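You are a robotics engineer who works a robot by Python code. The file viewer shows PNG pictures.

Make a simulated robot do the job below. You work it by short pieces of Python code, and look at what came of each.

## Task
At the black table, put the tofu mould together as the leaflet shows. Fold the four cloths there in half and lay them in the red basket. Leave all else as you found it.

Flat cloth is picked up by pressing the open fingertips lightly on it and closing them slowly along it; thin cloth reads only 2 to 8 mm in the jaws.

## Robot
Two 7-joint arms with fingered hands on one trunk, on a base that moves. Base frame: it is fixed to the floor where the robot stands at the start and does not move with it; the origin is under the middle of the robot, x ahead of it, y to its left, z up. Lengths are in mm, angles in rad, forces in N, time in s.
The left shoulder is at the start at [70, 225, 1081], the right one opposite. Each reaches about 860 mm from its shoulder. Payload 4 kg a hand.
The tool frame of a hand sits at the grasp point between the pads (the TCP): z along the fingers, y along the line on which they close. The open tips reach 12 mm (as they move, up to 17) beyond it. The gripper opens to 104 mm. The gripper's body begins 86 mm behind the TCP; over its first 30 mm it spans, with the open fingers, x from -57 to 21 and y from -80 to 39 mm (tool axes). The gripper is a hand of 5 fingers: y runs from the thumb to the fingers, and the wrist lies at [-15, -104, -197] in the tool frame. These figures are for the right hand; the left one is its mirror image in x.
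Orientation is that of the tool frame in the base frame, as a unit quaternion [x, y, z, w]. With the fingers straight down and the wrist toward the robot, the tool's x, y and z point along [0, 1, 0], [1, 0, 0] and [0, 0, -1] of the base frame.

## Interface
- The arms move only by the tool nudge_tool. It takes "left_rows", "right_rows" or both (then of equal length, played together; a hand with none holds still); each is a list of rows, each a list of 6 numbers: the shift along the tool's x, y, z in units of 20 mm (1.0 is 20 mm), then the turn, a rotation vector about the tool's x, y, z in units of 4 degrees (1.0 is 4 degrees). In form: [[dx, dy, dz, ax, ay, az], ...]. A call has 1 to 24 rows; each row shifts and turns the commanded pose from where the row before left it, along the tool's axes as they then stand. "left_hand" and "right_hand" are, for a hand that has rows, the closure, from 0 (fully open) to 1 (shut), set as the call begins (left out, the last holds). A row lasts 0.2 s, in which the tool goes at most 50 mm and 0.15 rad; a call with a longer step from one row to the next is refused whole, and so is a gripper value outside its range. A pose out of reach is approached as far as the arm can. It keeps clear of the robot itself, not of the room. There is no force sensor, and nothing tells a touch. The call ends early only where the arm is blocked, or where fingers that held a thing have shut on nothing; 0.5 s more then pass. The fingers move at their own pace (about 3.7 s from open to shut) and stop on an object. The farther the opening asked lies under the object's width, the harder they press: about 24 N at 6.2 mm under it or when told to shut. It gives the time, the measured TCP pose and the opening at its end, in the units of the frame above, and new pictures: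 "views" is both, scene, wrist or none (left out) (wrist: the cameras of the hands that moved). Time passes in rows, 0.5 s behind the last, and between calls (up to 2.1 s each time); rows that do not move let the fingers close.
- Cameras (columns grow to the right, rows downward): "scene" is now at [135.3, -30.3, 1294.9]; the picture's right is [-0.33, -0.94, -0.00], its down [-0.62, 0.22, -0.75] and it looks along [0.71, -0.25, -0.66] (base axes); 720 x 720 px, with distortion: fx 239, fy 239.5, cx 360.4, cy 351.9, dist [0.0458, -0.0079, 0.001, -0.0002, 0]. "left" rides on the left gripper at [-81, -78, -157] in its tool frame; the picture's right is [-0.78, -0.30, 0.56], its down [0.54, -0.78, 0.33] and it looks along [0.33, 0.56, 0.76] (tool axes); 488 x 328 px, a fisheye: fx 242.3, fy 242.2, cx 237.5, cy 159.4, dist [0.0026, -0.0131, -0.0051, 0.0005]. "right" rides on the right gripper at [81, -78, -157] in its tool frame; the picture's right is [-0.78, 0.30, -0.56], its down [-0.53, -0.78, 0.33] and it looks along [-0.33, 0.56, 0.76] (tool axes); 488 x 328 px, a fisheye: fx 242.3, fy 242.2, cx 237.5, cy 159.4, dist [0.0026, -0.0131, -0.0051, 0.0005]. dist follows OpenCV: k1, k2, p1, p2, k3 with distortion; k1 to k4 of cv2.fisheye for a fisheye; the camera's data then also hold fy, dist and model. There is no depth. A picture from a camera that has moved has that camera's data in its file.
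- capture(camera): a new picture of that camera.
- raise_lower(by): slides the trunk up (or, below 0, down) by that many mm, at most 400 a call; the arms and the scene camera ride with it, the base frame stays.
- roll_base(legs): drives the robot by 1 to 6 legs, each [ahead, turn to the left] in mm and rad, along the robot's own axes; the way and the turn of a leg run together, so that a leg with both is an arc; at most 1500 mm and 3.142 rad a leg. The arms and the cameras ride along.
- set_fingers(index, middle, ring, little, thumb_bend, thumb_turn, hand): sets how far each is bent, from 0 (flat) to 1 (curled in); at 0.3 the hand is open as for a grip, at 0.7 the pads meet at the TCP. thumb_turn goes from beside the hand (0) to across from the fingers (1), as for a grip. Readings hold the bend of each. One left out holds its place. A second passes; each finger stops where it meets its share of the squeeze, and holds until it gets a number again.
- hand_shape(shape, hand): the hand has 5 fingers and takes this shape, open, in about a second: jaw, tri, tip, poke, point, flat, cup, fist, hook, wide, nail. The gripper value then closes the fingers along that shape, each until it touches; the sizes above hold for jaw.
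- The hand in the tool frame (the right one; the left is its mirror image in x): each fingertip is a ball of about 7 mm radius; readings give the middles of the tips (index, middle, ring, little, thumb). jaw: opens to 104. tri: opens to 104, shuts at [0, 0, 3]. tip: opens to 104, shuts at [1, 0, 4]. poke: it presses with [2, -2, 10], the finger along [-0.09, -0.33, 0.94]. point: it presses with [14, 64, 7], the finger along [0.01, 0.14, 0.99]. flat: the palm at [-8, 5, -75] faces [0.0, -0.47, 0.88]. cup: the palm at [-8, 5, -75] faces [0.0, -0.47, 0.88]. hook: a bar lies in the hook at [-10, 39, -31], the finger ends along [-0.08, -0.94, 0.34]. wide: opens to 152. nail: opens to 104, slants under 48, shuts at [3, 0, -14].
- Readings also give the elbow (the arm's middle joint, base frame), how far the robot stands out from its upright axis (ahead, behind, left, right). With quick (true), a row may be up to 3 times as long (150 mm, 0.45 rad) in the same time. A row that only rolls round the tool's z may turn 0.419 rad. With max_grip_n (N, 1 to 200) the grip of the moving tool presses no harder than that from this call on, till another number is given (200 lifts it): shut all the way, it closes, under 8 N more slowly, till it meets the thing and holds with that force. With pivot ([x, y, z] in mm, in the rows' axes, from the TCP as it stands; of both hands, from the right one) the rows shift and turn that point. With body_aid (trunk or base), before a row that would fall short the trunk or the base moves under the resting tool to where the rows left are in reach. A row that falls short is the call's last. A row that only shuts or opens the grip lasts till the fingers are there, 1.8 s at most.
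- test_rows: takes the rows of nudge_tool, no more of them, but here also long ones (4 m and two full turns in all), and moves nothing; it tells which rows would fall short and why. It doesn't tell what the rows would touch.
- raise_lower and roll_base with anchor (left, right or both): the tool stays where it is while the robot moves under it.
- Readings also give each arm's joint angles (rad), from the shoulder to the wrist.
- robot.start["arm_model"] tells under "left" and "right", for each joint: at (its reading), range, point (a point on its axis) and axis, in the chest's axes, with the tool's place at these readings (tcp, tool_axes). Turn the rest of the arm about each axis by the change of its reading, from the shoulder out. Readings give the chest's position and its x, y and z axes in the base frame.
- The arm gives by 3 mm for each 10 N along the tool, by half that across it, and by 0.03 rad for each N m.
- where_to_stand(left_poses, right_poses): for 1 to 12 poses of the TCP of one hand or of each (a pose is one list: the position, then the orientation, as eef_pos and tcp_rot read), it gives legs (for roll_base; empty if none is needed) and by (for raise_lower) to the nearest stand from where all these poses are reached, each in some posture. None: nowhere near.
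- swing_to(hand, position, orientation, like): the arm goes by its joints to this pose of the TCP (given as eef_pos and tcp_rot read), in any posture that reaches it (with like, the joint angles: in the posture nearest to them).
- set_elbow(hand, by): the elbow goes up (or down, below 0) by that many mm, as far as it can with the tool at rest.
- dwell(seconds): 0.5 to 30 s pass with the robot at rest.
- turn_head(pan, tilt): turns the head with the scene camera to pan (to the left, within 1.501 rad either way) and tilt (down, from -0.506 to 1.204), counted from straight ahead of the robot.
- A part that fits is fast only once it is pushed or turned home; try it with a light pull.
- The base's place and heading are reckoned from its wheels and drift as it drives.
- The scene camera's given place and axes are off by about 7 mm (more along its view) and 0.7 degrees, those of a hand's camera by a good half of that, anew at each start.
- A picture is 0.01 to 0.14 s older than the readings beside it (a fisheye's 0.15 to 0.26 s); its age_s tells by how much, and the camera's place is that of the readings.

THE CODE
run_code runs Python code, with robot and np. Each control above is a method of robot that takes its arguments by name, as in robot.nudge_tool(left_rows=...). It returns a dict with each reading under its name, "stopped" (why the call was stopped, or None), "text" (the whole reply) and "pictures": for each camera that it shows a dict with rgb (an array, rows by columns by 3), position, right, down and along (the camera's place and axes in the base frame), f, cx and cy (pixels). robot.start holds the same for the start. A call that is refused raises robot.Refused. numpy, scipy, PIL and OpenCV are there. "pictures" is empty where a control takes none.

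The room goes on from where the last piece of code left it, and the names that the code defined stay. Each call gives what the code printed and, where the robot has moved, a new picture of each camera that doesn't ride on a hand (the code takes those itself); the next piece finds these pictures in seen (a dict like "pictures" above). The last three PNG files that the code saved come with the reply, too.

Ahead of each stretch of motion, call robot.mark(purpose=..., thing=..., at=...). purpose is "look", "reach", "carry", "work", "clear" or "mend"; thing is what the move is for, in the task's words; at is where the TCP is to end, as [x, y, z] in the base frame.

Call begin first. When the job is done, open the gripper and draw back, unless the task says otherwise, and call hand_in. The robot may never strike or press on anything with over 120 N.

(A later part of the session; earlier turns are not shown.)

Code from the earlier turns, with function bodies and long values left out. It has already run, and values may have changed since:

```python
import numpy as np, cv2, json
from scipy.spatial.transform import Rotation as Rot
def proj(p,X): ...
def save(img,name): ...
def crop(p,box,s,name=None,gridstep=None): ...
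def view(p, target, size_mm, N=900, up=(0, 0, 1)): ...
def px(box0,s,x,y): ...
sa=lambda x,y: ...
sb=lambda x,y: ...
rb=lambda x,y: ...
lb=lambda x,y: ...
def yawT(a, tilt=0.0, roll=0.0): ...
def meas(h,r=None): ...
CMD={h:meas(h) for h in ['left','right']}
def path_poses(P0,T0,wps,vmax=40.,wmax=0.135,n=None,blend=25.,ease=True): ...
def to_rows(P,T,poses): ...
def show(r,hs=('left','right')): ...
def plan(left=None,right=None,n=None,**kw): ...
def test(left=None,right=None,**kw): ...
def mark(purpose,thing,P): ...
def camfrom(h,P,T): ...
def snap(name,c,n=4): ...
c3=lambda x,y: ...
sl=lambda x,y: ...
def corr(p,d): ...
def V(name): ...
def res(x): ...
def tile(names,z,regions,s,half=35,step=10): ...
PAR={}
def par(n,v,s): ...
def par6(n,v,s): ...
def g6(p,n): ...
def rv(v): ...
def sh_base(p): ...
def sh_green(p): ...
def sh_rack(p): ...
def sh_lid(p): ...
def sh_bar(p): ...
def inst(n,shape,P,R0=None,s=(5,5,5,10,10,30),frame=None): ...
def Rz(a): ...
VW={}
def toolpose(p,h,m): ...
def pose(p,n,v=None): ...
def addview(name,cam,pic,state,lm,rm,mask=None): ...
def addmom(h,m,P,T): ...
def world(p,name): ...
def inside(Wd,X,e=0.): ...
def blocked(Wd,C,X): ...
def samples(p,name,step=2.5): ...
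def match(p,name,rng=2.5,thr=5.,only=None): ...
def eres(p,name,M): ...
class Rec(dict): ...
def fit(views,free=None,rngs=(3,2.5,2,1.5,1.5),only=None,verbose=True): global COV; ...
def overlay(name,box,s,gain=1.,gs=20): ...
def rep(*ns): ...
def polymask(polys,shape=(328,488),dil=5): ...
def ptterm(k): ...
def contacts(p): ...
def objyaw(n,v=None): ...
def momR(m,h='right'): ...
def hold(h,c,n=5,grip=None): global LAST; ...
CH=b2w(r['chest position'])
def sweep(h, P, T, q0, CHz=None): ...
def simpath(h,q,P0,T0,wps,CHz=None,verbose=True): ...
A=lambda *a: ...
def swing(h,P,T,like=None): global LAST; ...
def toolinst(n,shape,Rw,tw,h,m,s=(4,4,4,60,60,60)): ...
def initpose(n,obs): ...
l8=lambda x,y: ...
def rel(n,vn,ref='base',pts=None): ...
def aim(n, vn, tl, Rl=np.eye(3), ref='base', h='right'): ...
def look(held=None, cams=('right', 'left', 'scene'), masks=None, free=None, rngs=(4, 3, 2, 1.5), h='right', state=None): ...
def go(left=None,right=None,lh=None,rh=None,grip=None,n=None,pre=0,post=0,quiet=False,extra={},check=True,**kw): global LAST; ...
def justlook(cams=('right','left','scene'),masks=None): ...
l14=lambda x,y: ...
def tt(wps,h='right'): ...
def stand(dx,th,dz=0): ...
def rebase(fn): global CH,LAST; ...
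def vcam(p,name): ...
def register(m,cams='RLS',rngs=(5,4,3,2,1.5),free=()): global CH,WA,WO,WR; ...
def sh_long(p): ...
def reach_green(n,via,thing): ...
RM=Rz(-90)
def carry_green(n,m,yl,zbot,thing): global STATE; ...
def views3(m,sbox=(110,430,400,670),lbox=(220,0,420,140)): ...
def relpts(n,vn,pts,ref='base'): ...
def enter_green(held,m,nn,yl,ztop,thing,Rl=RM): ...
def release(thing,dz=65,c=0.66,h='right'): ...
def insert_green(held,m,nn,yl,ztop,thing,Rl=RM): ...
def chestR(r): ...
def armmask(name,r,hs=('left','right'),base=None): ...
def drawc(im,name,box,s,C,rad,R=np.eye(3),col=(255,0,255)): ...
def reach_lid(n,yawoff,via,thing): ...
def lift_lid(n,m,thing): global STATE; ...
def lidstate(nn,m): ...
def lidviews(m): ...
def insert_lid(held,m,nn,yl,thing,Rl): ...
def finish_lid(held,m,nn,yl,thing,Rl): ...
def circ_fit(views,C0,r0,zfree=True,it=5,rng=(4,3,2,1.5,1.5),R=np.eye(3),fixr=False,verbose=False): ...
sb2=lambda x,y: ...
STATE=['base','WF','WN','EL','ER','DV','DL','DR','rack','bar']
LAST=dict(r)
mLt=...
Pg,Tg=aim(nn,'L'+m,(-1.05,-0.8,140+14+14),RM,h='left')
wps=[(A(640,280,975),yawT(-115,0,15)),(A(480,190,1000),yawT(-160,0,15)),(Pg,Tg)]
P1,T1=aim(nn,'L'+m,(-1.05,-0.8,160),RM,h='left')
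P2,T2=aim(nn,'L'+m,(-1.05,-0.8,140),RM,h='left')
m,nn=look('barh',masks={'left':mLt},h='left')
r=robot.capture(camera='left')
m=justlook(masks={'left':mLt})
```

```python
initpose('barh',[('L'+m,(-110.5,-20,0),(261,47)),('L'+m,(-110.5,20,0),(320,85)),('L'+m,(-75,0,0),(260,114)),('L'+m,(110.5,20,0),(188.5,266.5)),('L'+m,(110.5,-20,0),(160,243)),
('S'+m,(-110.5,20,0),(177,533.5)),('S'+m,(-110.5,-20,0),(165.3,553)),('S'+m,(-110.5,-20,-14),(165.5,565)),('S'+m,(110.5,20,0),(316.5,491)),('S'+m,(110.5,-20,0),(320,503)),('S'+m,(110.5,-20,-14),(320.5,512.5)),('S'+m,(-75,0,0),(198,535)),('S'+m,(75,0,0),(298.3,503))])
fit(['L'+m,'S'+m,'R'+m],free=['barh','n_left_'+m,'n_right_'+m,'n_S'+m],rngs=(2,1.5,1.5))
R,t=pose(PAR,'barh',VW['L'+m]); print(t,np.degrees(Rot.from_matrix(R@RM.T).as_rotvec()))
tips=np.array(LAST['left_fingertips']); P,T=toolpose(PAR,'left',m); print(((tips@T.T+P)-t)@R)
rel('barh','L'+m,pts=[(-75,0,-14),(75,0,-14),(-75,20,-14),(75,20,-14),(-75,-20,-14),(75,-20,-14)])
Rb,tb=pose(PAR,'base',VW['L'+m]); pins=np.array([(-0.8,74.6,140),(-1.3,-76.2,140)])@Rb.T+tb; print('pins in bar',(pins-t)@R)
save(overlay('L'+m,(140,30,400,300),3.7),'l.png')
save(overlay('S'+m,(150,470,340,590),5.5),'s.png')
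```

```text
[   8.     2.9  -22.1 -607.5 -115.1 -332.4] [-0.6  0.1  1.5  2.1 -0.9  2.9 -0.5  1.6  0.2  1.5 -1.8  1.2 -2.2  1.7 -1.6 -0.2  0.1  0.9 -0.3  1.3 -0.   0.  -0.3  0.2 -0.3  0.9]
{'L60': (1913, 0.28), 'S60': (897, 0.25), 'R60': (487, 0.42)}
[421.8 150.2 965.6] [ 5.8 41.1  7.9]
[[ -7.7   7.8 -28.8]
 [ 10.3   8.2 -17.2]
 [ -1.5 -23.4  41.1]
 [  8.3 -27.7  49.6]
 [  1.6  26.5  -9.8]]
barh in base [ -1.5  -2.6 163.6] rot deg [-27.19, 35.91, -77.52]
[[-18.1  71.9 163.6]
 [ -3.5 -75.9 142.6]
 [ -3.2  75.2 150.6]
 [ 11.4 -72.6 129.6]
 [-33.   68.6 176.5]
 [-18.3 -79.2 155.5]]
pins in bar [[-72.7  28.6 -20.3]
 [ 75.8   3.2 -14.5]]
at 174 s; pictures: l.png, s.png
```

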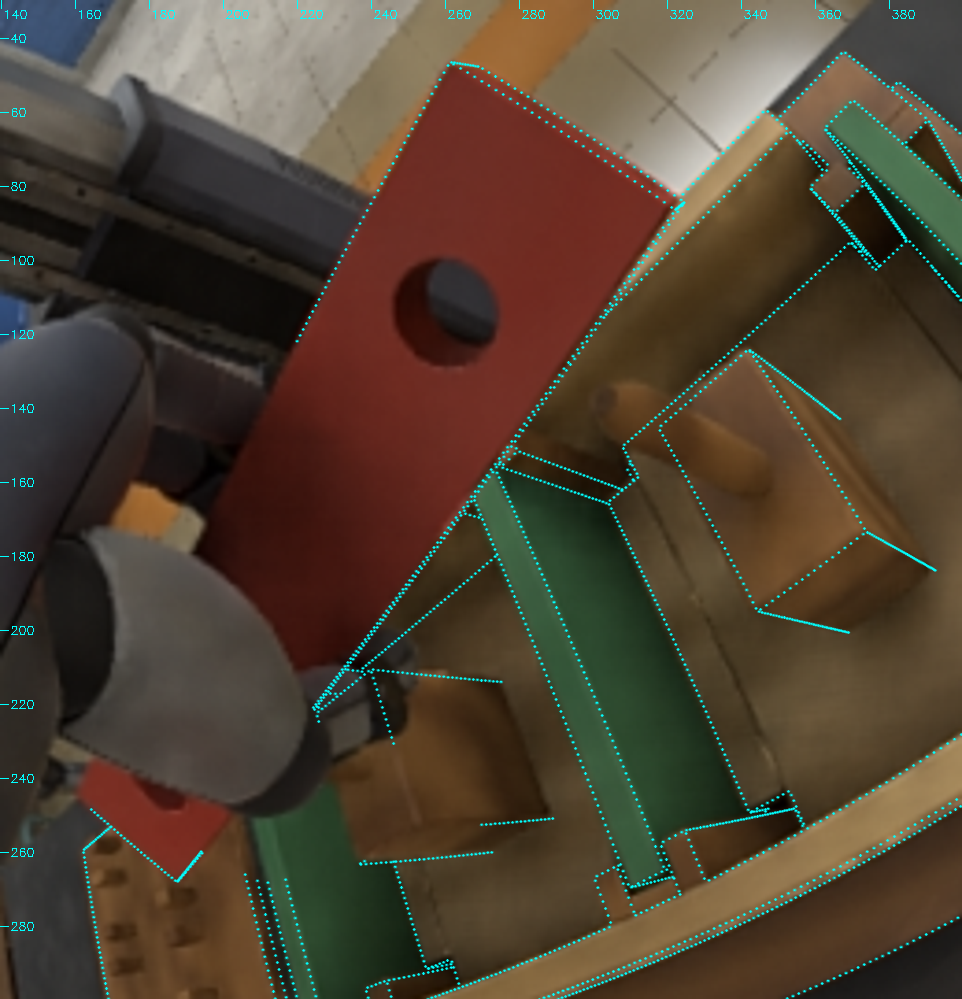

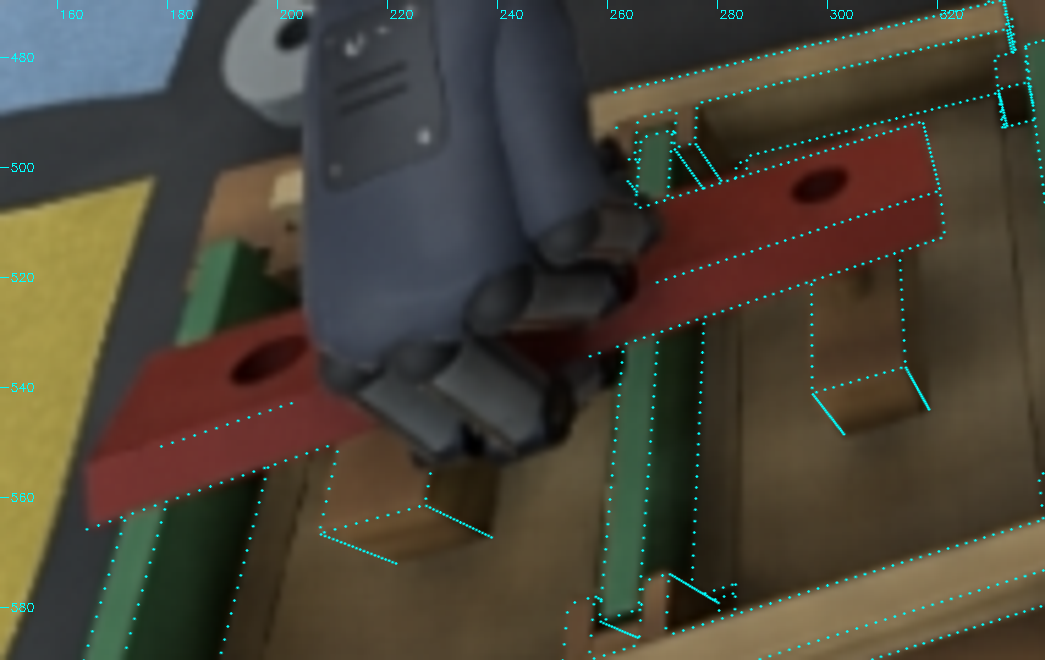

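```python
Pg,Tg=aim('barh','L'+m,(-1.05,-0.8,180),RM,h='left'); print(Pg,Tg, 'wrist',Pg+Tg@A(15,-104,-197))
P0,T0=CMD['left']; print('wrist now',P0+T0@A(15,-104,-197),'chest',CH)
Pe,Te=aim('barh','L'+m,(-1.05,-0.8,118),RM,h='left')
hs,ps,rows,N=plan(left=[(P0+[0,0,10],T0),(Pg,Tg),(Pe,Te)]); print(N); print(robot.test_rows(left_rows=rows['left'])['text'])
print(robot.start['arm_model']['left'])
```

```text
[439.2 151.4 963.7] [[-0.3 -0.8  0.5]
 [-0.9  0.1 -0.4]
 [ 0.2 -0.6 -0.7]] wrist [ 410.5  203.9 1178.8]
wrist now [ 538.1  190.5 1128.1] chest [ 122.9   10.1 1230.2]
9
every row is in reach
left fingertips at the last pose, as now bent (base frame): [[720.0, -557.0, 890.0], [724.0, -573.0, 900.0], [691.0, -571.0, 960.0], [688.0, -581.0, 968.0], [739.0, -560.0, 908.0]]
{'at': [1.54147, 0.44872, -1.18909, 1.71234, 0.98245, -1.69105, 1.1102], 'range': [[-1.15192, 2.96706], [-0.40143, 2.56563], [-2.56563, 2.56563], [0.03491, 2.51327], [-2.86234, 2.86234], [-2.00713, 2.00713], [-3.00197, 3.00197]], 'point': [[69.8, 155.1, 0.1], [69.8, 225.1, 0.1], [159.0, 268.1, -2.5], [375.3, 351.6, -1.4], [422.3, 269.6, 34.9], [481.7, 82.2, 110.9], [514.8, 82.3, 67.0]], 'axis': [[0.0, -1.0, 0.0001], [0.0291, 0.0001, 0.9996], [-0.9006, -0.4339, 0.0263], [0.1345, -0.3357, -0.9323], [-0.2821, 0.889, -0.3608], [-0.7155, -0.4455, -0.5381], [-0.6006, -0.0011, 0.7995]], 'slides': [False, False, False, False, False, False, False], 'tcp': [585.9, 67.4, -86.5], 'tool_axes': [[-0.0015, 1.0, 0.0002], [1.0, 0.0015, -0.0015], [-0.0015, 0.0002, -1.0]]}
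at 174 s; pictures: scene
```

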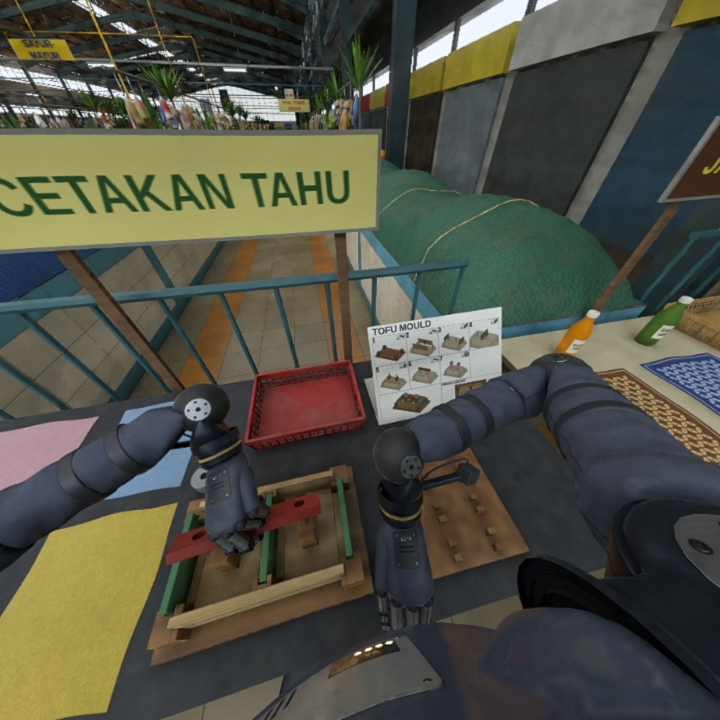

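```python
mark("mend","red bar",Pg)
r=go(left=[(P0+[1,0,12],T0,15),(Pg,Tg)],post=2,wmax=0.11)
print(r['left_fingertips'],r['left_bend'])
m,nn=look('barh',masks={'left':mLt},h='left')
rel(nn,'L'+m,pts=[(-75,0,-14),(75,0,-14)])
save(overlay('L'+m,(140,0,460,328),3),'l.png')
save(overlay('S'+m,(140,420,400,680),4),'s.png')
```

```text
t 176.8 stopped None
left P [440.1 151.1 963.9] err [ 0.9 -0.3  0.2] rot err(deg,W) [-0.18, 0.15, 0.13] open 16.8 q [1.03, 0.85, -1.22, 2.46, 1.38, -1.55, -2.09] elbow [ 339.  500. 1117.]
[[-8.5, 13.8, 1.8], [9.2, 5.6, 1.1], [23.6, -3.3, -65.7], [36.9, -6.2, -70.6], [-2.9, -9.2, -0.4]] [0.67, 0.71, 1.0, 1.0, 0.64, 1.0]
{'R61': (480, 0.33), 'L61': (1458, 0.3), 'S61': (838, 0.28)}
in-hand change [  1.1   1.7  -1.6 -11.9  35.9  25.3] +- [ 0.4  1.1  1.7 28.7 15.8 11.4]
barh_61 in base [ -2.8  -0.7 179.5] rot deg [-1.42, -0.9, -91.88]
[[ -0.4  73.9 163.6]
 [ -5.4 -76.  167.5]]
at 177 s; pictures: scene, l.png, s.png
```

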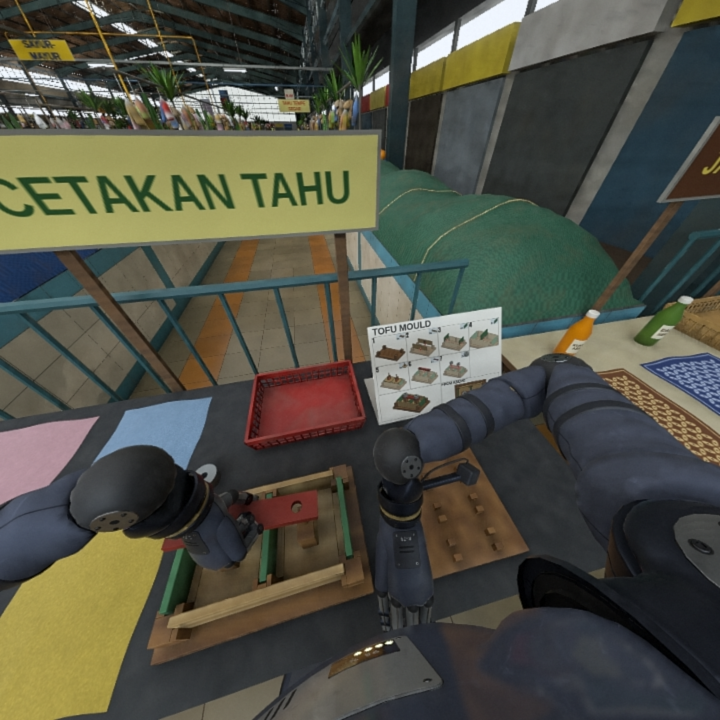

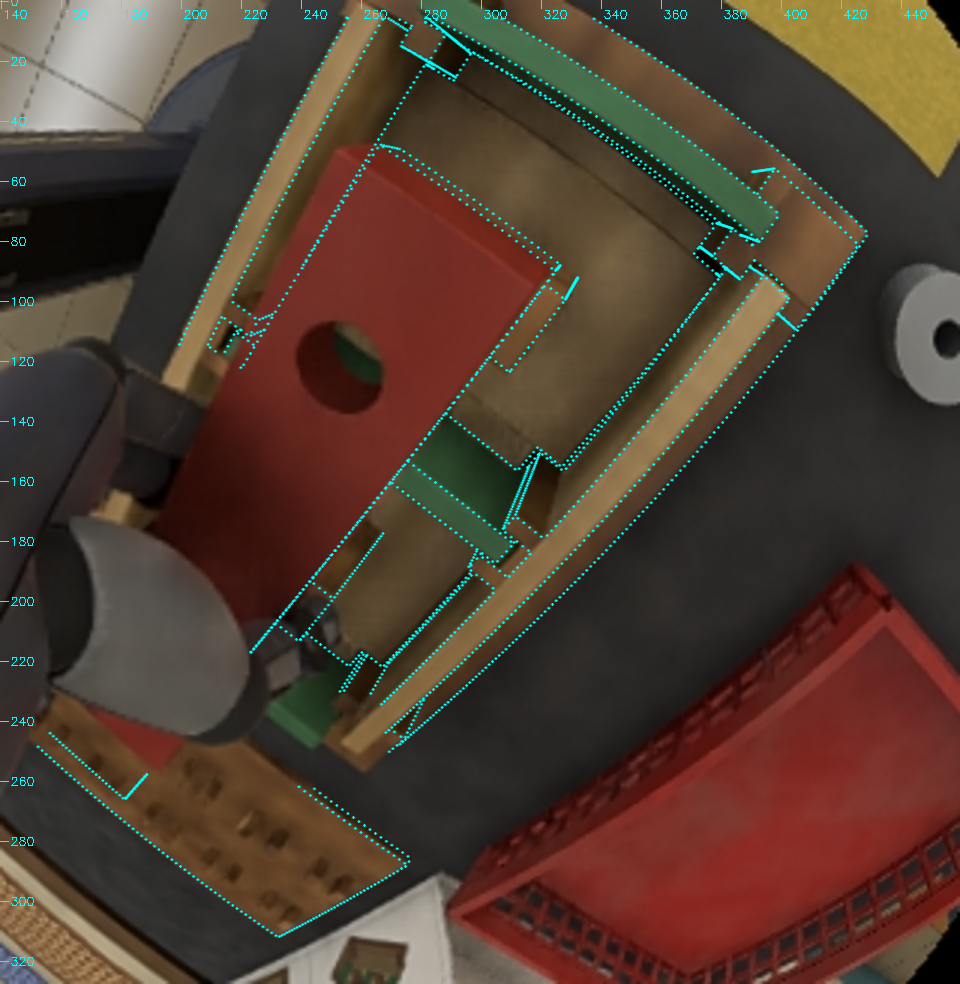

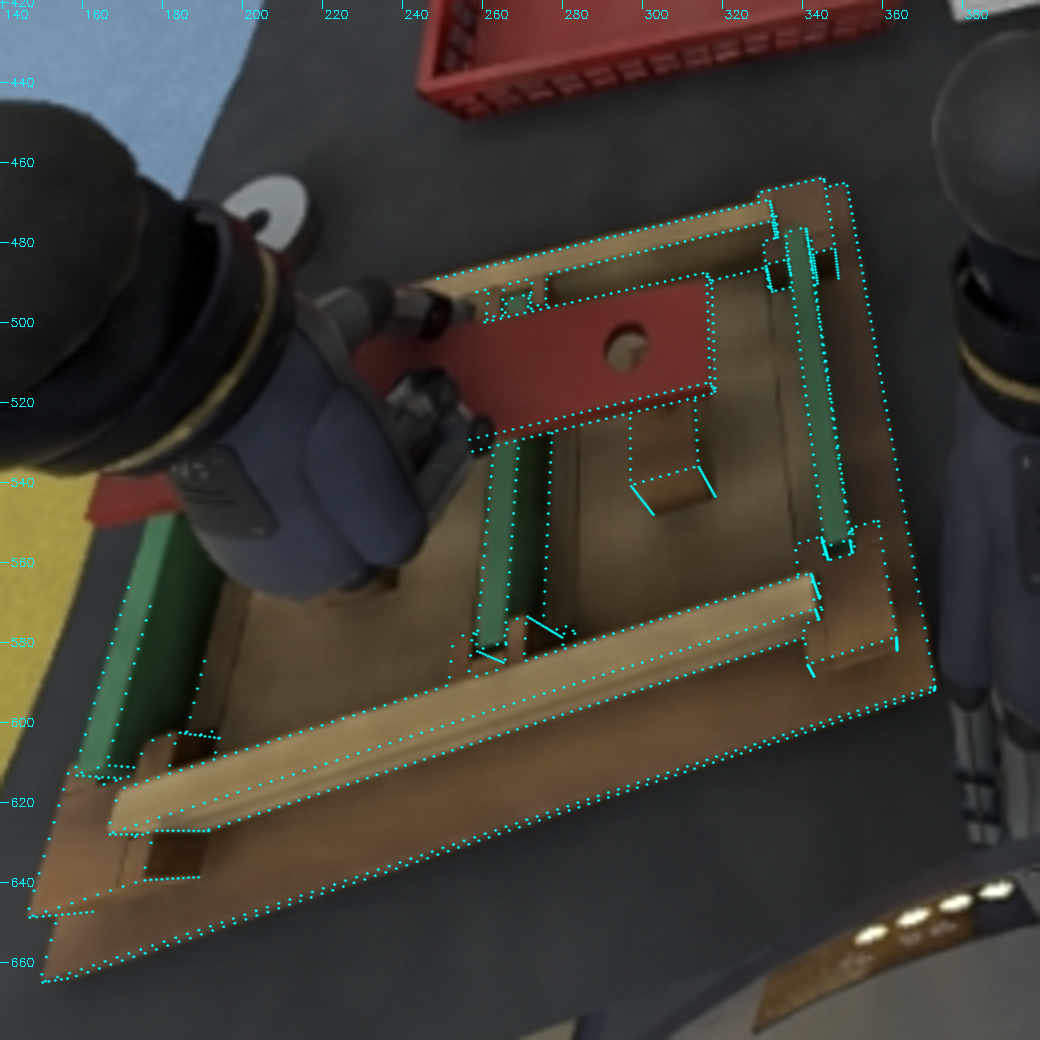

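```python
initpose(nn,[('L'+m,(-110.5,-20,0),(251,49.5)),('L'+m,(-110.5,20,0),(318,94.5)),('L'+m,(-110.5,20,-14),(326,88)),('L'+m,(-75,0,0),(252.5,121.5)),('L'+m,(110.5,20,0),(194,255)),
('S'+m,(-110.5,-20,0),(160.5,548)),('S'+m,(110.5,20,0),(314.5,489)),('S'+m,(110.5,-20,0),(316,515.5)),('S'+m,(75,0,0),(295.5,505.5))])
fit(['L'+m,'S'+m,'R'+m],free=[nn,'n_left_'+m,'n_right_'+m,'n_S'+m],rngs=(2,1.5,1.5))
for k in 'xyzabc': PAR['barh.'+k]=PAR[nn+'.'+k]
def barinfo(nn,m):
    R,t=pose(PAR,nn,VW['L'+m]); print(t,np.degrees(Rot.from_matrix(R@RM.T).as_rotvec()))
    tips=np.array(LAST['left_fingertips']); P,T=toolpose(PAR,'left',m); print(((tips@T.T+P)-t)@R)
    rel(nn,'L'+m,pts=[(-75,0,-14),(75,0,-14)])
barinfo(nn,m)
im=overlay('L'+m,(140,20,400,290),3.7); R,t=pose(PAR,nn,VW['L'+m])
for x in (-75,75):
    for z in (0,-14): drawc(im,'L'+m,(140,20,400,290),3.7,t+R@A(x,0,z),8,R)
save(im,'l.png')
im=overlay('S'+m,(150,470,340,590),5.5)
for z in (0,-14): drawc(im,'S'+m,(150,470,340,590),5.5,t+R@A(75,0,z),8,R)
save(im,'s.png')
```

```text
[   7.7    4.1  -22.6 -613.  -259.2 -261.1] [ 0.3 -1.7  0.5  0.1 -1.3  0.3  0.3  1.   0.9  1.  -1.5  1.1  1.6  0.4  1.5  0.3  0.1  0.6]
{'L61': (1479, 0.29), 'S61': (828, 0.25), 'R61': (479, 0.33)}
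[422.2 151.9 981.9] [ 8.5 -0.6 -1.4]
[[ -2.6  10.8 -29.7]
 [ 12.5  11.3 -17.4]
 [ -8.  -21.7  39.5]
 [  1.1 -26.2  49.8]
 [  1.4  25.9 -11.9]]
barh_61 in base [ -1.1  -0.9 179.9] rot deg [7.15, 6.18, -90.82]
[[  0.3  75.3 177.1]
 [ -2.2 -73.  155. ]]
at 177 s; pictures: l.png, s.png
```

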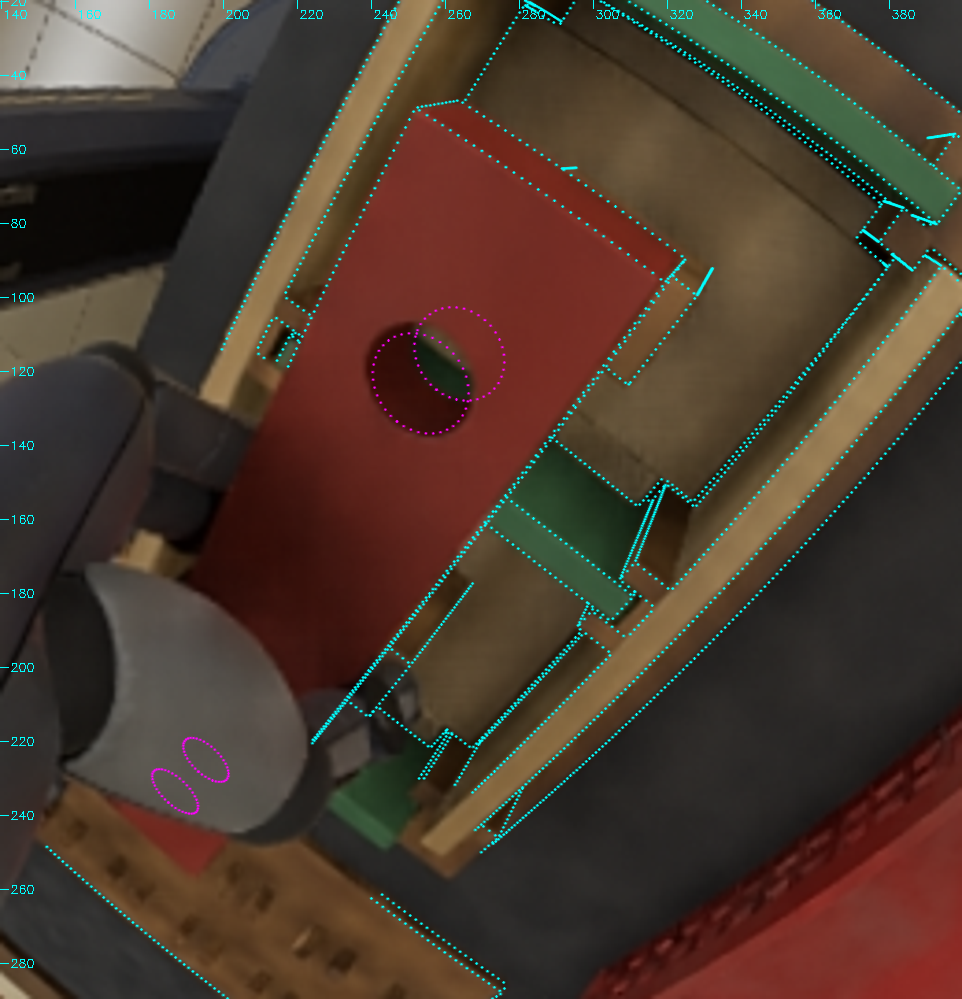

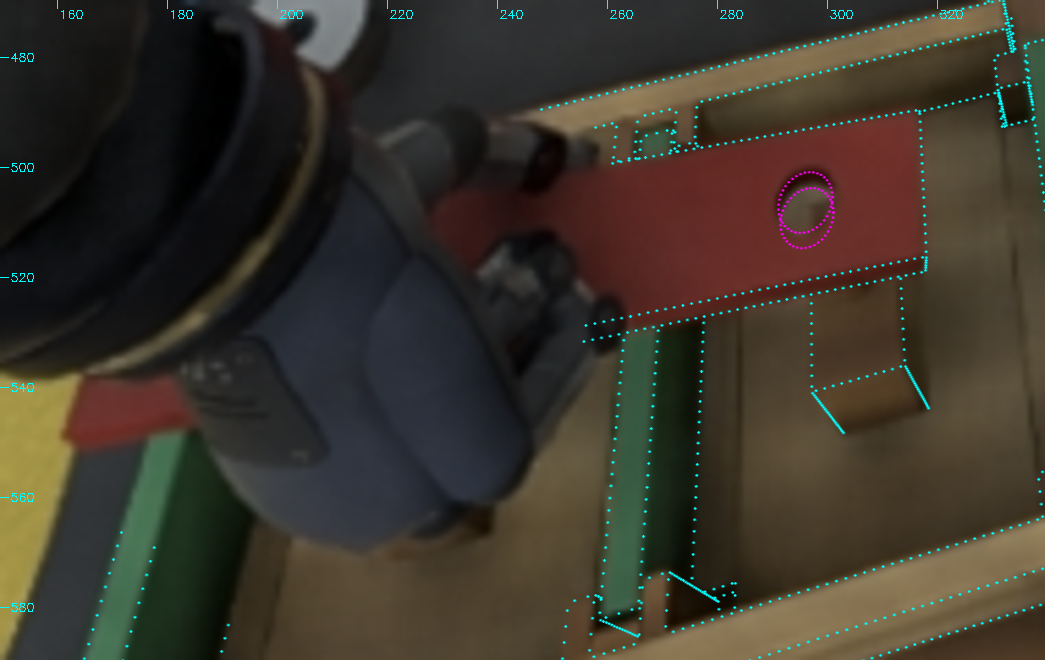

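```python
for v,n_ in (('L57','barh_57'),('L58','barh_58'),('L61','barh_61')):
    R,t=pose(PAR,n_,VW[v]); x=circ_fit([v],t+R@A(-75,0,0),8,R=R,zfree=False); print(v,(x[:3]-t)@R,x[3])
for v,n_ in (('S58','barh_58'),('S61','barh_61')):
    R,t=pose(PAR,n_,VW[v]); x=circ_fit([v],t+R@A(75,0,0),8,R=R,zfree=False,rng=(1.5,1.5,1)); print(v,(x[:3]-t)@R,x[3])
Pg,Tg=aim(nn,'L'+m,(-1.05,-0.8,164),RM,h='left'); tt([(Pg,Tg)],'left')
r=go(left=[(Pg,Tg,10)],post=2,wmax=0.06,grip=9,lh=1.0)
print(r['left_fingertips'],r['left_bend'])
m,nn=look('barh',masks={'left':mLt},h='left')
barinfo(nn,m)
def barpics(nn,m):
    im=overlay('L'+m,(140,20,400,290),3.7); R,t=pose(PAR,nn,VW['L'+m])
    for z in (0,-14): drawc(im,'L'+m,(140,20,400,290),3.7,t+R@A(-75,0,z),8,R)
    save(im,'l.png')
    im=overlay('S'+m,(150,470,340,590),5.5)
    for z in (0,-14): drawc(im,'S'+m,(150,470,340,590),5.5,t+R@A(75,0,z),8,R)
    save(im,'s.png')
barpics(nn,m)
```

```text
L57 [-75.6  -0.1   0. ] 8.924505161823244
L58 [-75.8   0.   -0. ] 9.004479302937183
L61 [-75.3  -0.4  -0. ] 9.013129334237034
S58 [75.5  0.8 -0. ] 9.006634224907888
S61 [75.5  0.1  0.1] 8.725400774442562
2 every row is in reach
t 178.5 stopped None
left P [439.9 149.3 947.8] err [ 0.9  0.2 -0.1] rot err(deg,W) [0.05, 0.19, -0.14] open 17.1 q [0.92, 0.96, -1.19, 2.44, 1.38, -1.37, -2.22] elbow [ 302.  519. 1112.]
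[[-8.6, 17.4, 3.6], [8.5, 7.2, 1.4], [24.9, -4.4, -66.3], [36.9, -6.2, -70.6], [-2.3, -10.7, 0.4]] [0.63, 0.71, 1.0, 1.0, 0.64, 1.0]
{'R62': (485, 0.37), 'L62': (1424, 0.3), 'S62': (851, 0.25)}
in-hand change [  0.4   0.2   0.1 -13.  -32.   26.4] +- [ 0.5  0.7  1.  20.9 11.7  8.9]
[421.9 151.9 965.6] [ 2.4  0.1 -1.6]
[[ -1.2   9.1 -33.2]
 [ 12.1  10.9 -18.3]
 [ -8.9 -21.6  40.8]
 [ -0.8 -26.1  49.8]
 [  1.8  27.6 -11.1]]
barh_62 in base [ -1.4  -0.9 163.6] rot deg [1.83, 2.01, -91.23]
[[  0.2  74.6 152.8]
 [ -3.1 -75.2 146.4]]
at 178 s; pictures: scene, l.png, s.png
```

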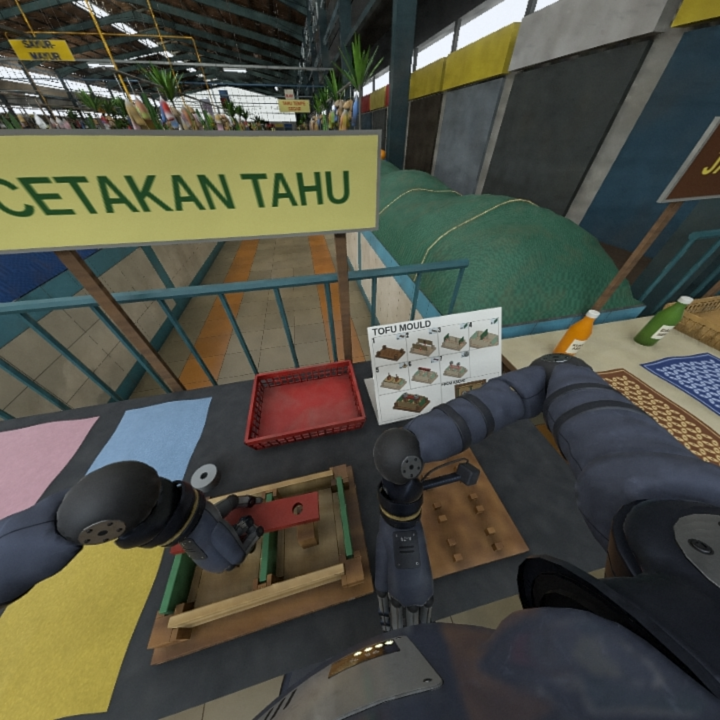

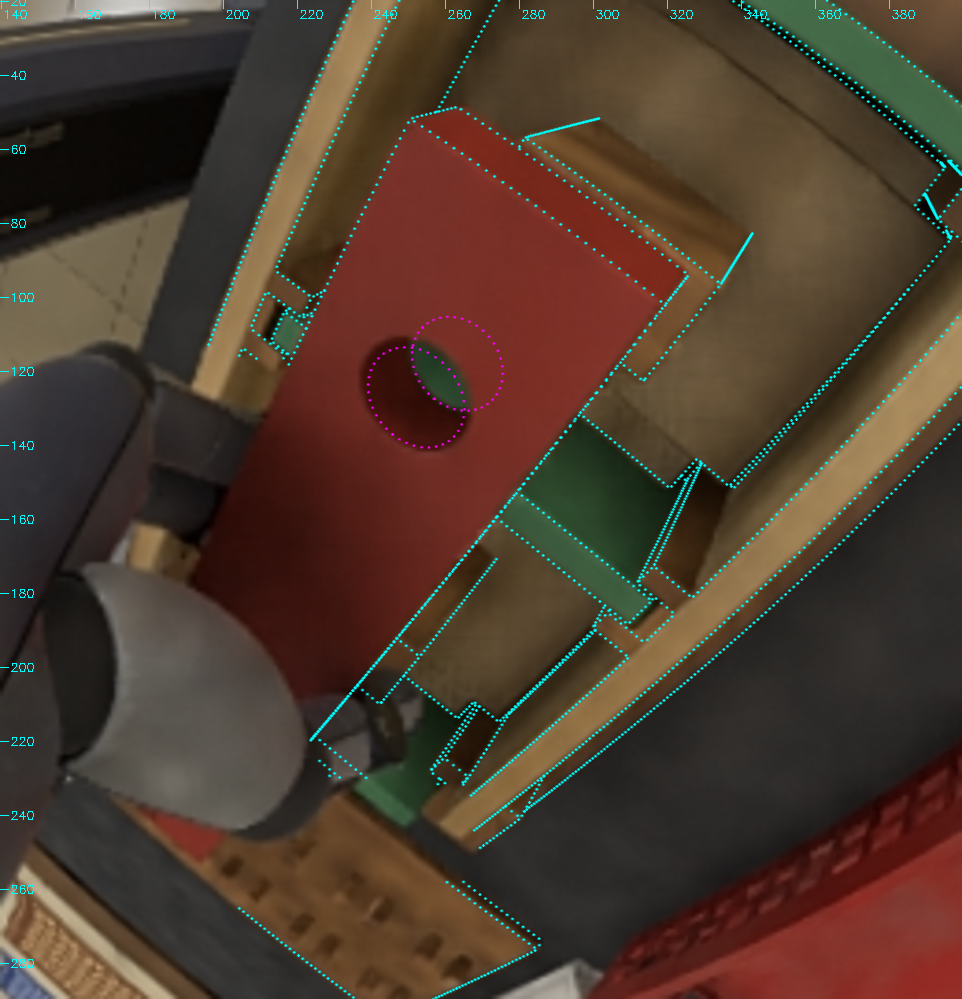

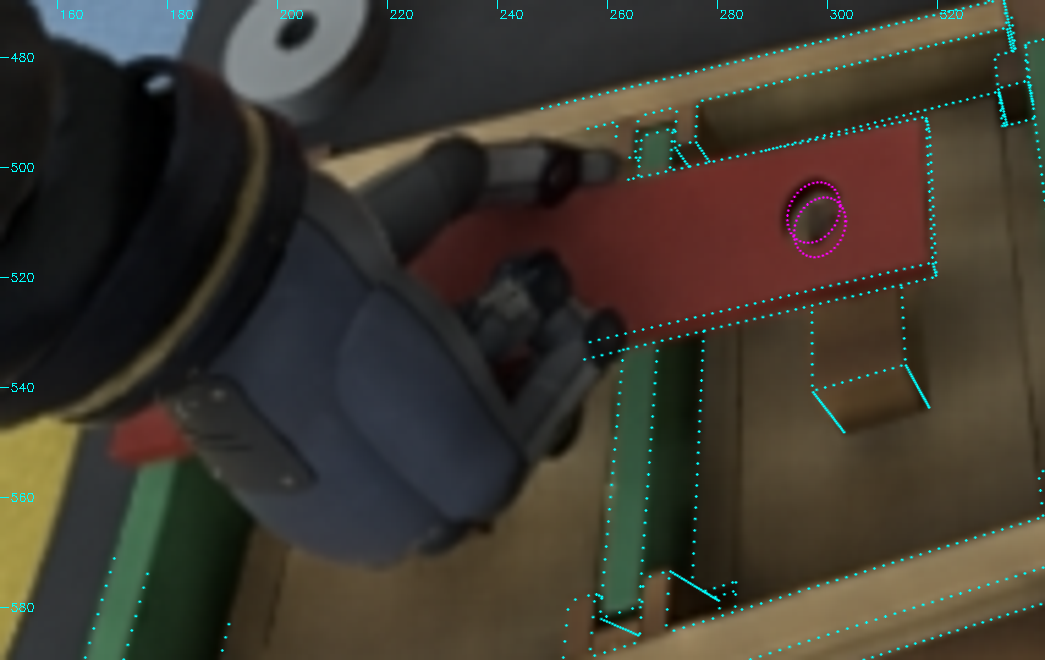

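```python
Rb,tb=pose(PAR,'base',VW['L60'])
for z in (136,140,144): print(z,proj(vcam(PAR,'L60'),Rb@A(-0.8,74.6,z)+tb))
P1,T1=aim(nn,'L'+m,(-1.05,-0.8,159),RM,h='left'); P2,T2=aim(nn,'L'+m,(-1.05,-0.8,138),RM,h='left')
r=go(left=[(P1,T1,6),(P2,T2,9)],post=1)
print(r['left_fingertips'],r['left_bend'])
m,nn=look('barh',masks={'left':mLt},h='left')
barinfo(nn,m); barpics(nn,m)
```

```text
136 [[306.2 139. ]]
140 [[302.8 137.3]]
144 [[299.2 135.6]]
t 180.1 stopped None
left P [440.2 148.7 922. ] err [ 0.7 -0.2 -0.5] rot err(deg,W) [0.03, -0.12, -0.05] open 14.5 q [0.84, 0.99, -1.22, 2.41, 1.3, -1.27, -2.27] elbow [ 284.  523. 1104.]
[[-8.6, 17.4, 3.6], [8.5, 7.2, 1.4], [24.9, -4.4, -66.3], [36.9, -6.2, -70.6], [-2.7, -11.0, 1.8]] [0.63, 0.7, 1.0, 1.0, 0.65, 1.0]
{'R63': (477, 0.37), 'L63': (1304, 0.29), 'S63': (856, 0.26)}
in-hand change [ 0.1 -0.3  0.  -3.5  8.1  1.5] +- [ 0.5  0.5  0.7 18.3 10.1  8.4]
[422.3 151.5 939.3] [-0.4 -0.2 -0.6]
[[ -1.5   9.  -33.4]
 [ 11.8  10.8 -18.6]
 [ -8.5 -22.   40.6]
 [ -0.4 -26.4  49.5]
 [  1.9  28.6 -12.1]]
barh_63 in base [ -1.   -1.3 137.3] rot deg [-0.15, -0.41, -90.2]
[[ -0.7  73.6 122.9]
 [ -1.2 -76.4 123.8]]
at 180 s; pictures: scene, l.png, s.png
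```

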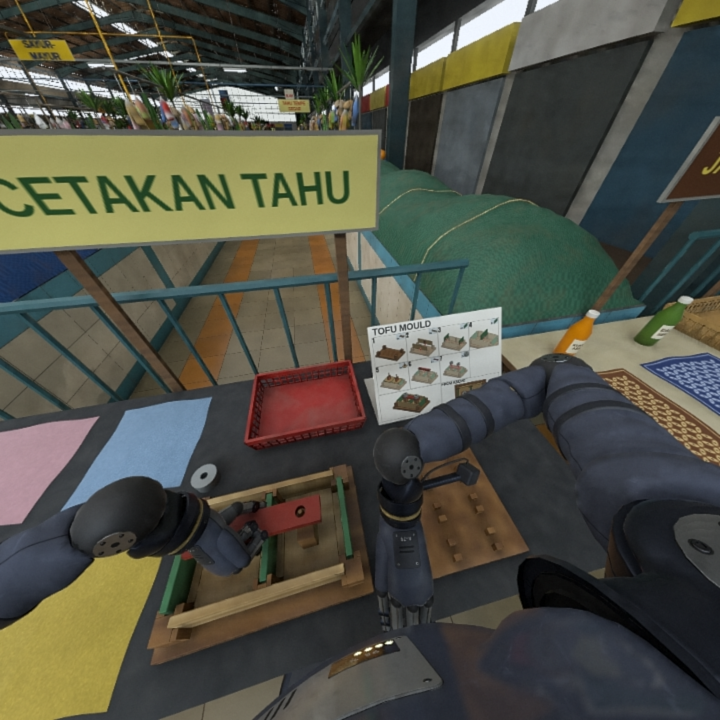

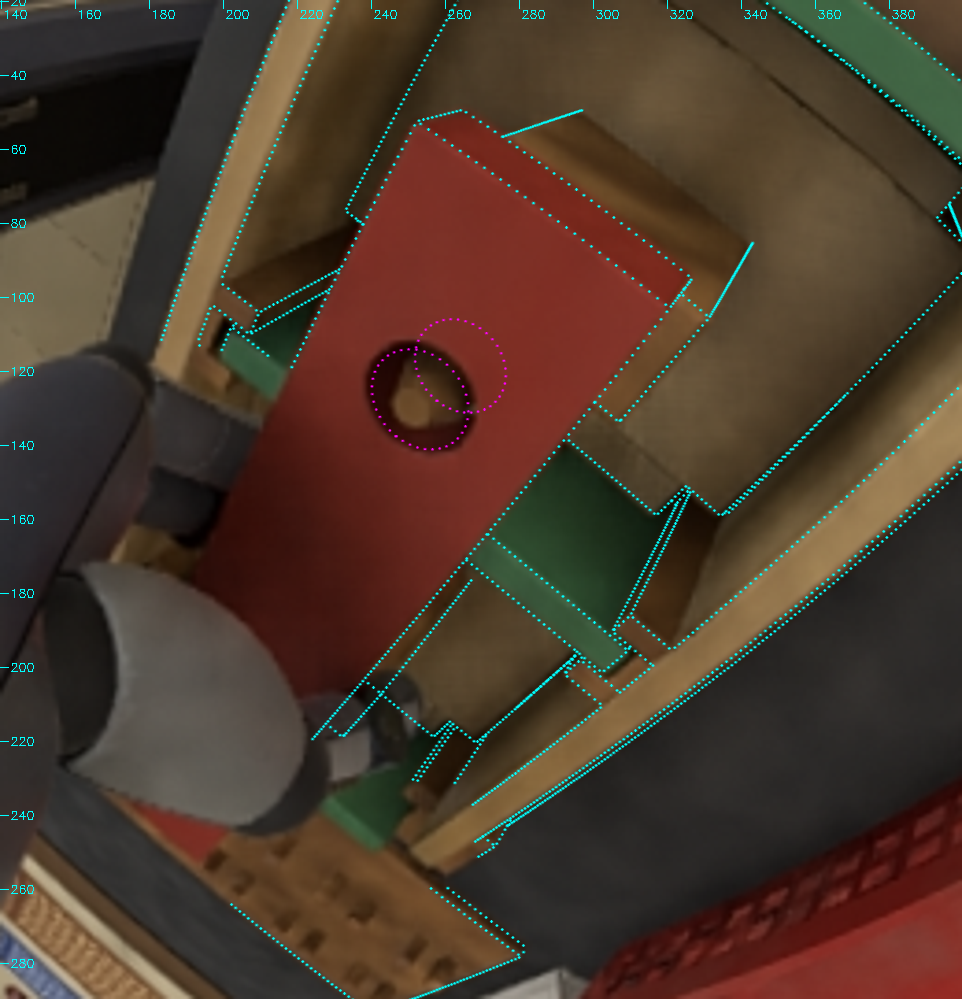

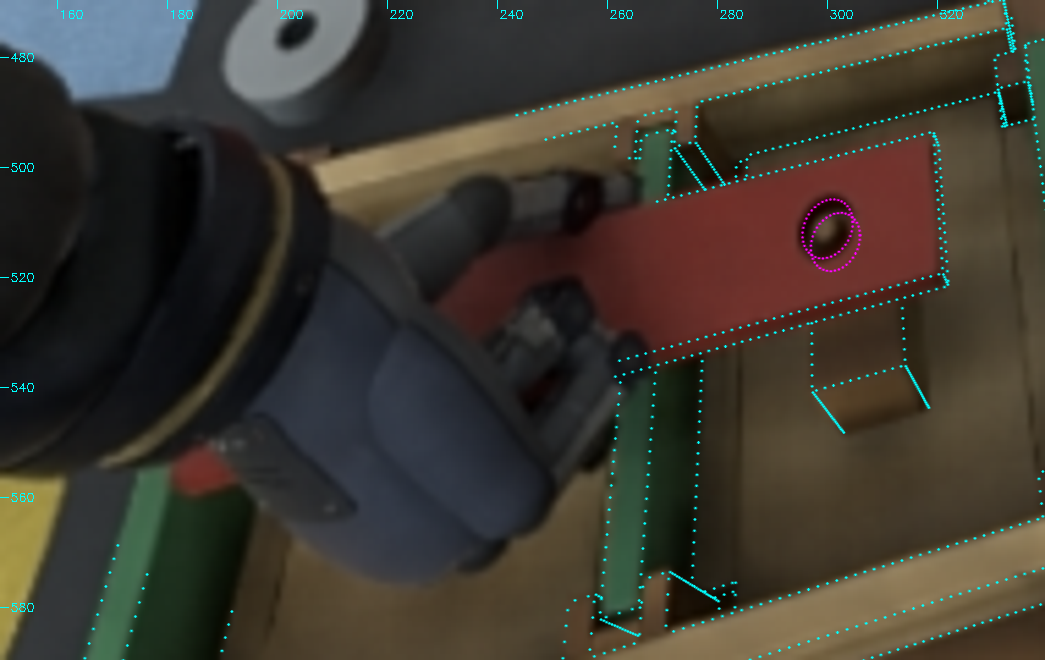

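```python
P0,T0=CMD['left']; mark("carry","red bar",P0+[0,0,-18])
r=go(left=[(P0+[0,0,-18],T0,12)])
P0,T0=CMD['left']; mark("clear","red bar",P0+[-22,0,50])
r=go(left=[(P0+[-18,0,14],T0,1.9),(P0+[-22,0,50],T0,20)],lh=0.2,pre=3,grip=200,ease=False)
print(r['left_fingertips'],r['left_bend'])
Rb,tb=pose(PAR,'base'); inst('BAR','bar',Rb@A(-1,-0.8,92.5)+tb,Rb@RM)
STATE[STATE.index('barh')]='BAR'
m,_=look(None,masks={'left':mLt},free=['BAR'])
rel('BAR','L'+m,pts=[(-75,0,-14),(75,0,-14)])
save(overlay('L'+m,(140,0,460,328),3),'l.png')
save(overlay('S'+m,(140,420,400,680),4),'s.png')
```

```text
t 180.9 stopped None
left P [440.3 148.9 904.1] err [ 0.8  0.  -0.4] rot err(deg,W) [-0.01, -0.18, -0.14] open 15.1 q [0.8, 0.98, -1.24, 2.38, 1.25, -1.24, -2.3] elbow [ 280.  522. 1097.]
t 186.1 stopped None
left P [420.4 149.3 954.7] err [2.9 0.5 0.2] rot err(deg,W) [0.01, 0.16, -0.06] open 81.8 q [0.88, 1.01, -1.17, 2.51, 1.37, -1.32, -2.19] elbow [ 284.  529. 1116.]
[[-8.7, 49.3, 3.8], [8.2, 48.9, 4.0], [25.2, -7.0, -55.5], [37.0, -8.2, -62.1], [0.2, -49.1, 3.1]] [0.38, 0.38, 0.95, 0.96, 0.39, 0.98]
{'R64': (460, 0.32), 'L64': (1444, 0.37), 'S64': (850, 0.37)}
BAR in base [ 3.4 -2.7 95.1] rot deg [-0.21, -0.12, -89.58]
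[[  2.8  72.3  80.8]
 [  3.9 -77.7  81.4]]
at 186 s; pictures: scene, l.png, s.png
```

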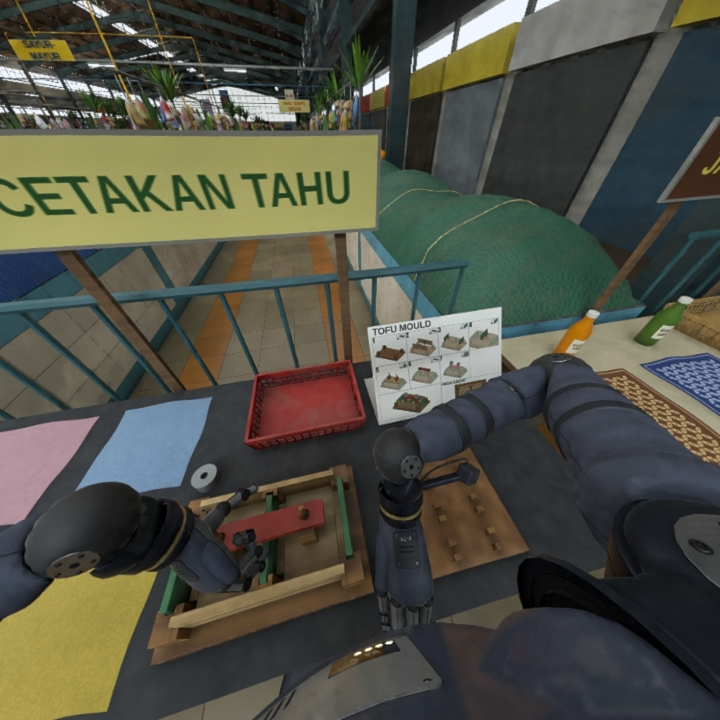

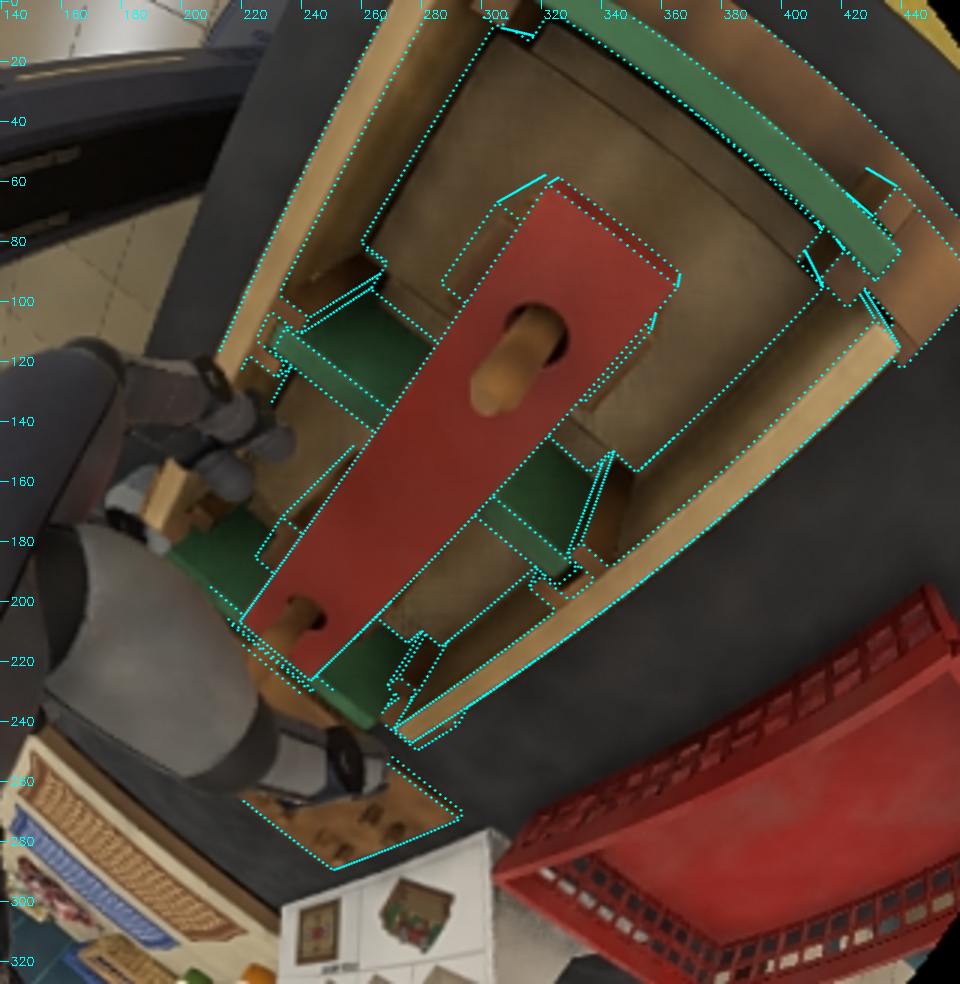

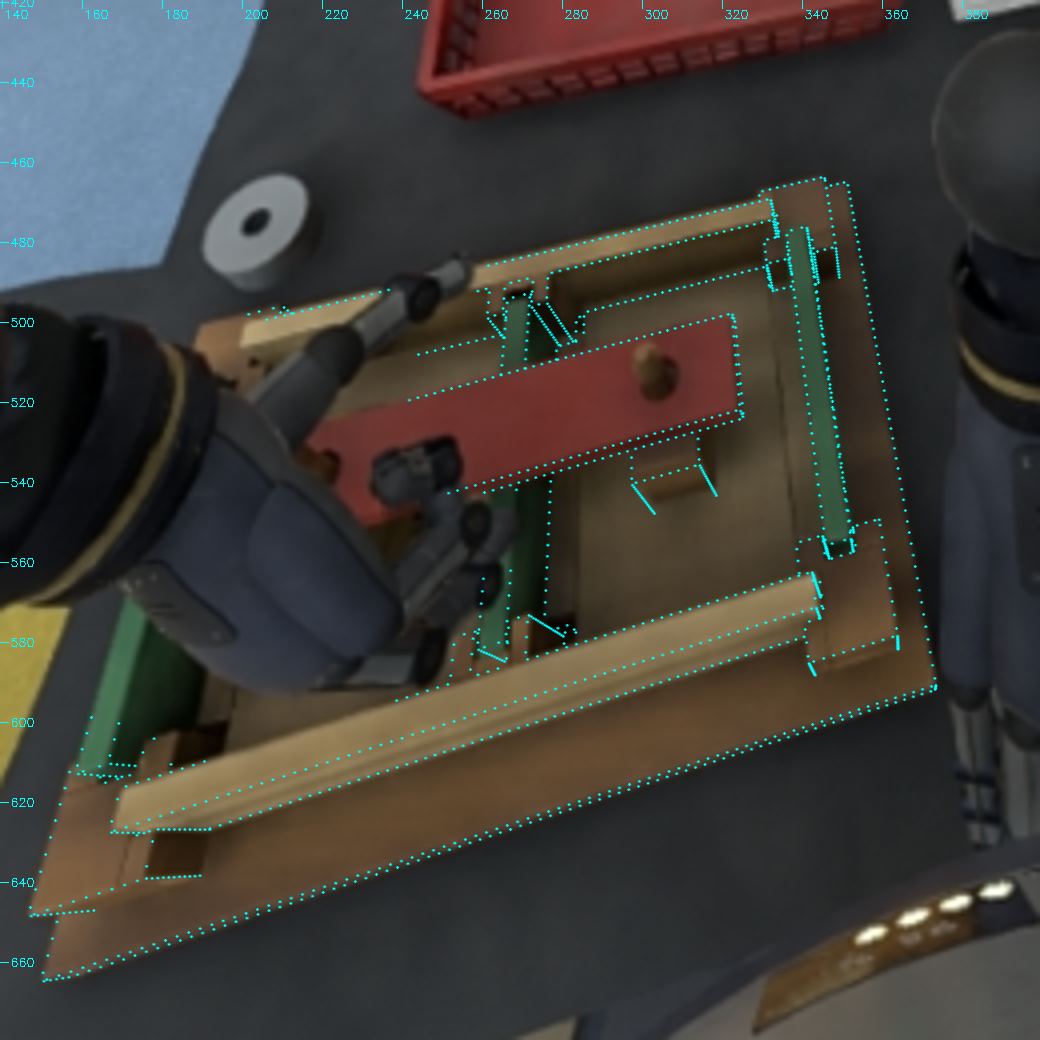

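```python
old={n:g6(PAR,n).copy() for n in ['base','DL','DR','DV','BAR','WF','WN','EL','ER']}
fit(['L'+m,'S'+m,'R'+m],free=['BAR','DL','DR','DV','base','n_left_'+m,'n_right_'+m,'n_S'+m],rngs=(3,2,1.5,1.5))
for n in old: print(n,g6(PAR,n)-old[n])
for n in ['BAR','DL','DR','DV']: rel(n,'L'+m)
rep('n_left_'+m,'n_right_'+m,'n_S'+m)
im=overlay('L'+m,(200,40,400,250),4.5)
for n in ('DL','DR'):
    R,t=pose(PAR,n); Rb,tb=pose(PAR,'base')
    for z,rr in ((140,3),(130,6),(95,6)): drawc(im,'L'+m,(200,40,400,250),4.5,t+R@A(0,0,z-15.3),rr,R)
save(im,'l.png')
save(overlay('S'+m,(200,470,360,600),6),'s.png')
```

```text
{'L64': (1594, 0.34), 'S64': (851, 0.32), 'R64': (482, 0.32)}
base [-0.8  0.3  0.   0.3 -0.   0.9]
DL [ 2.3 -2.   0.3  0.3 -0.8 19.4]
DR [ 2.9 -0.1 -0.6  1.  -0.3 -8.5]
DV [-2.2  0.4 -0.5  2.3  5.   0. ]
BAR [-0.6  0.3  0.   0.1 -0.2  1.4]
WF [0. 0. 0. 0. 0. 0.]
WN [0. 0. 0. 0. 0. 0.]
EL [0. 0. 0. 0. 0. 0.]
ER [0. 0. 0. 0. 0. 0.]
BAR in base [ 3.5 -2.6 95.1] rot deg [-0.21, -0.14, -89.55]
DL in base [ 1.5 72.6 15.1] rot deg [0.03, 0.03, 90.0]
DR in base [  1.6 -76.3  15.4] rot deg [-0.09, 0.02, -90.31]
DV in base [-2.4 -0.4 69. ] rot deg [-0.19, 0.3, -90.14]

 n_left_64 [-0.3 -0.8  0.4 -0.1 -0.2  0.4] +- [0.3 0.3 0.2 0.9 1.1 0.9] 
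 n_right_64 [ 0.4 -0.5 -0.2 -0.7  0.5 -0.7] +- [0.2 0.3 0.4 1.2 1.2 0.9] 
 n_S64 [-0.3  0.1 -0.2 -0.5 -0.4  0.2] +- [0.3 0.3 0.3 0.6 0.6 0.6]
at 186 s; pictures: l.png, s.png
```

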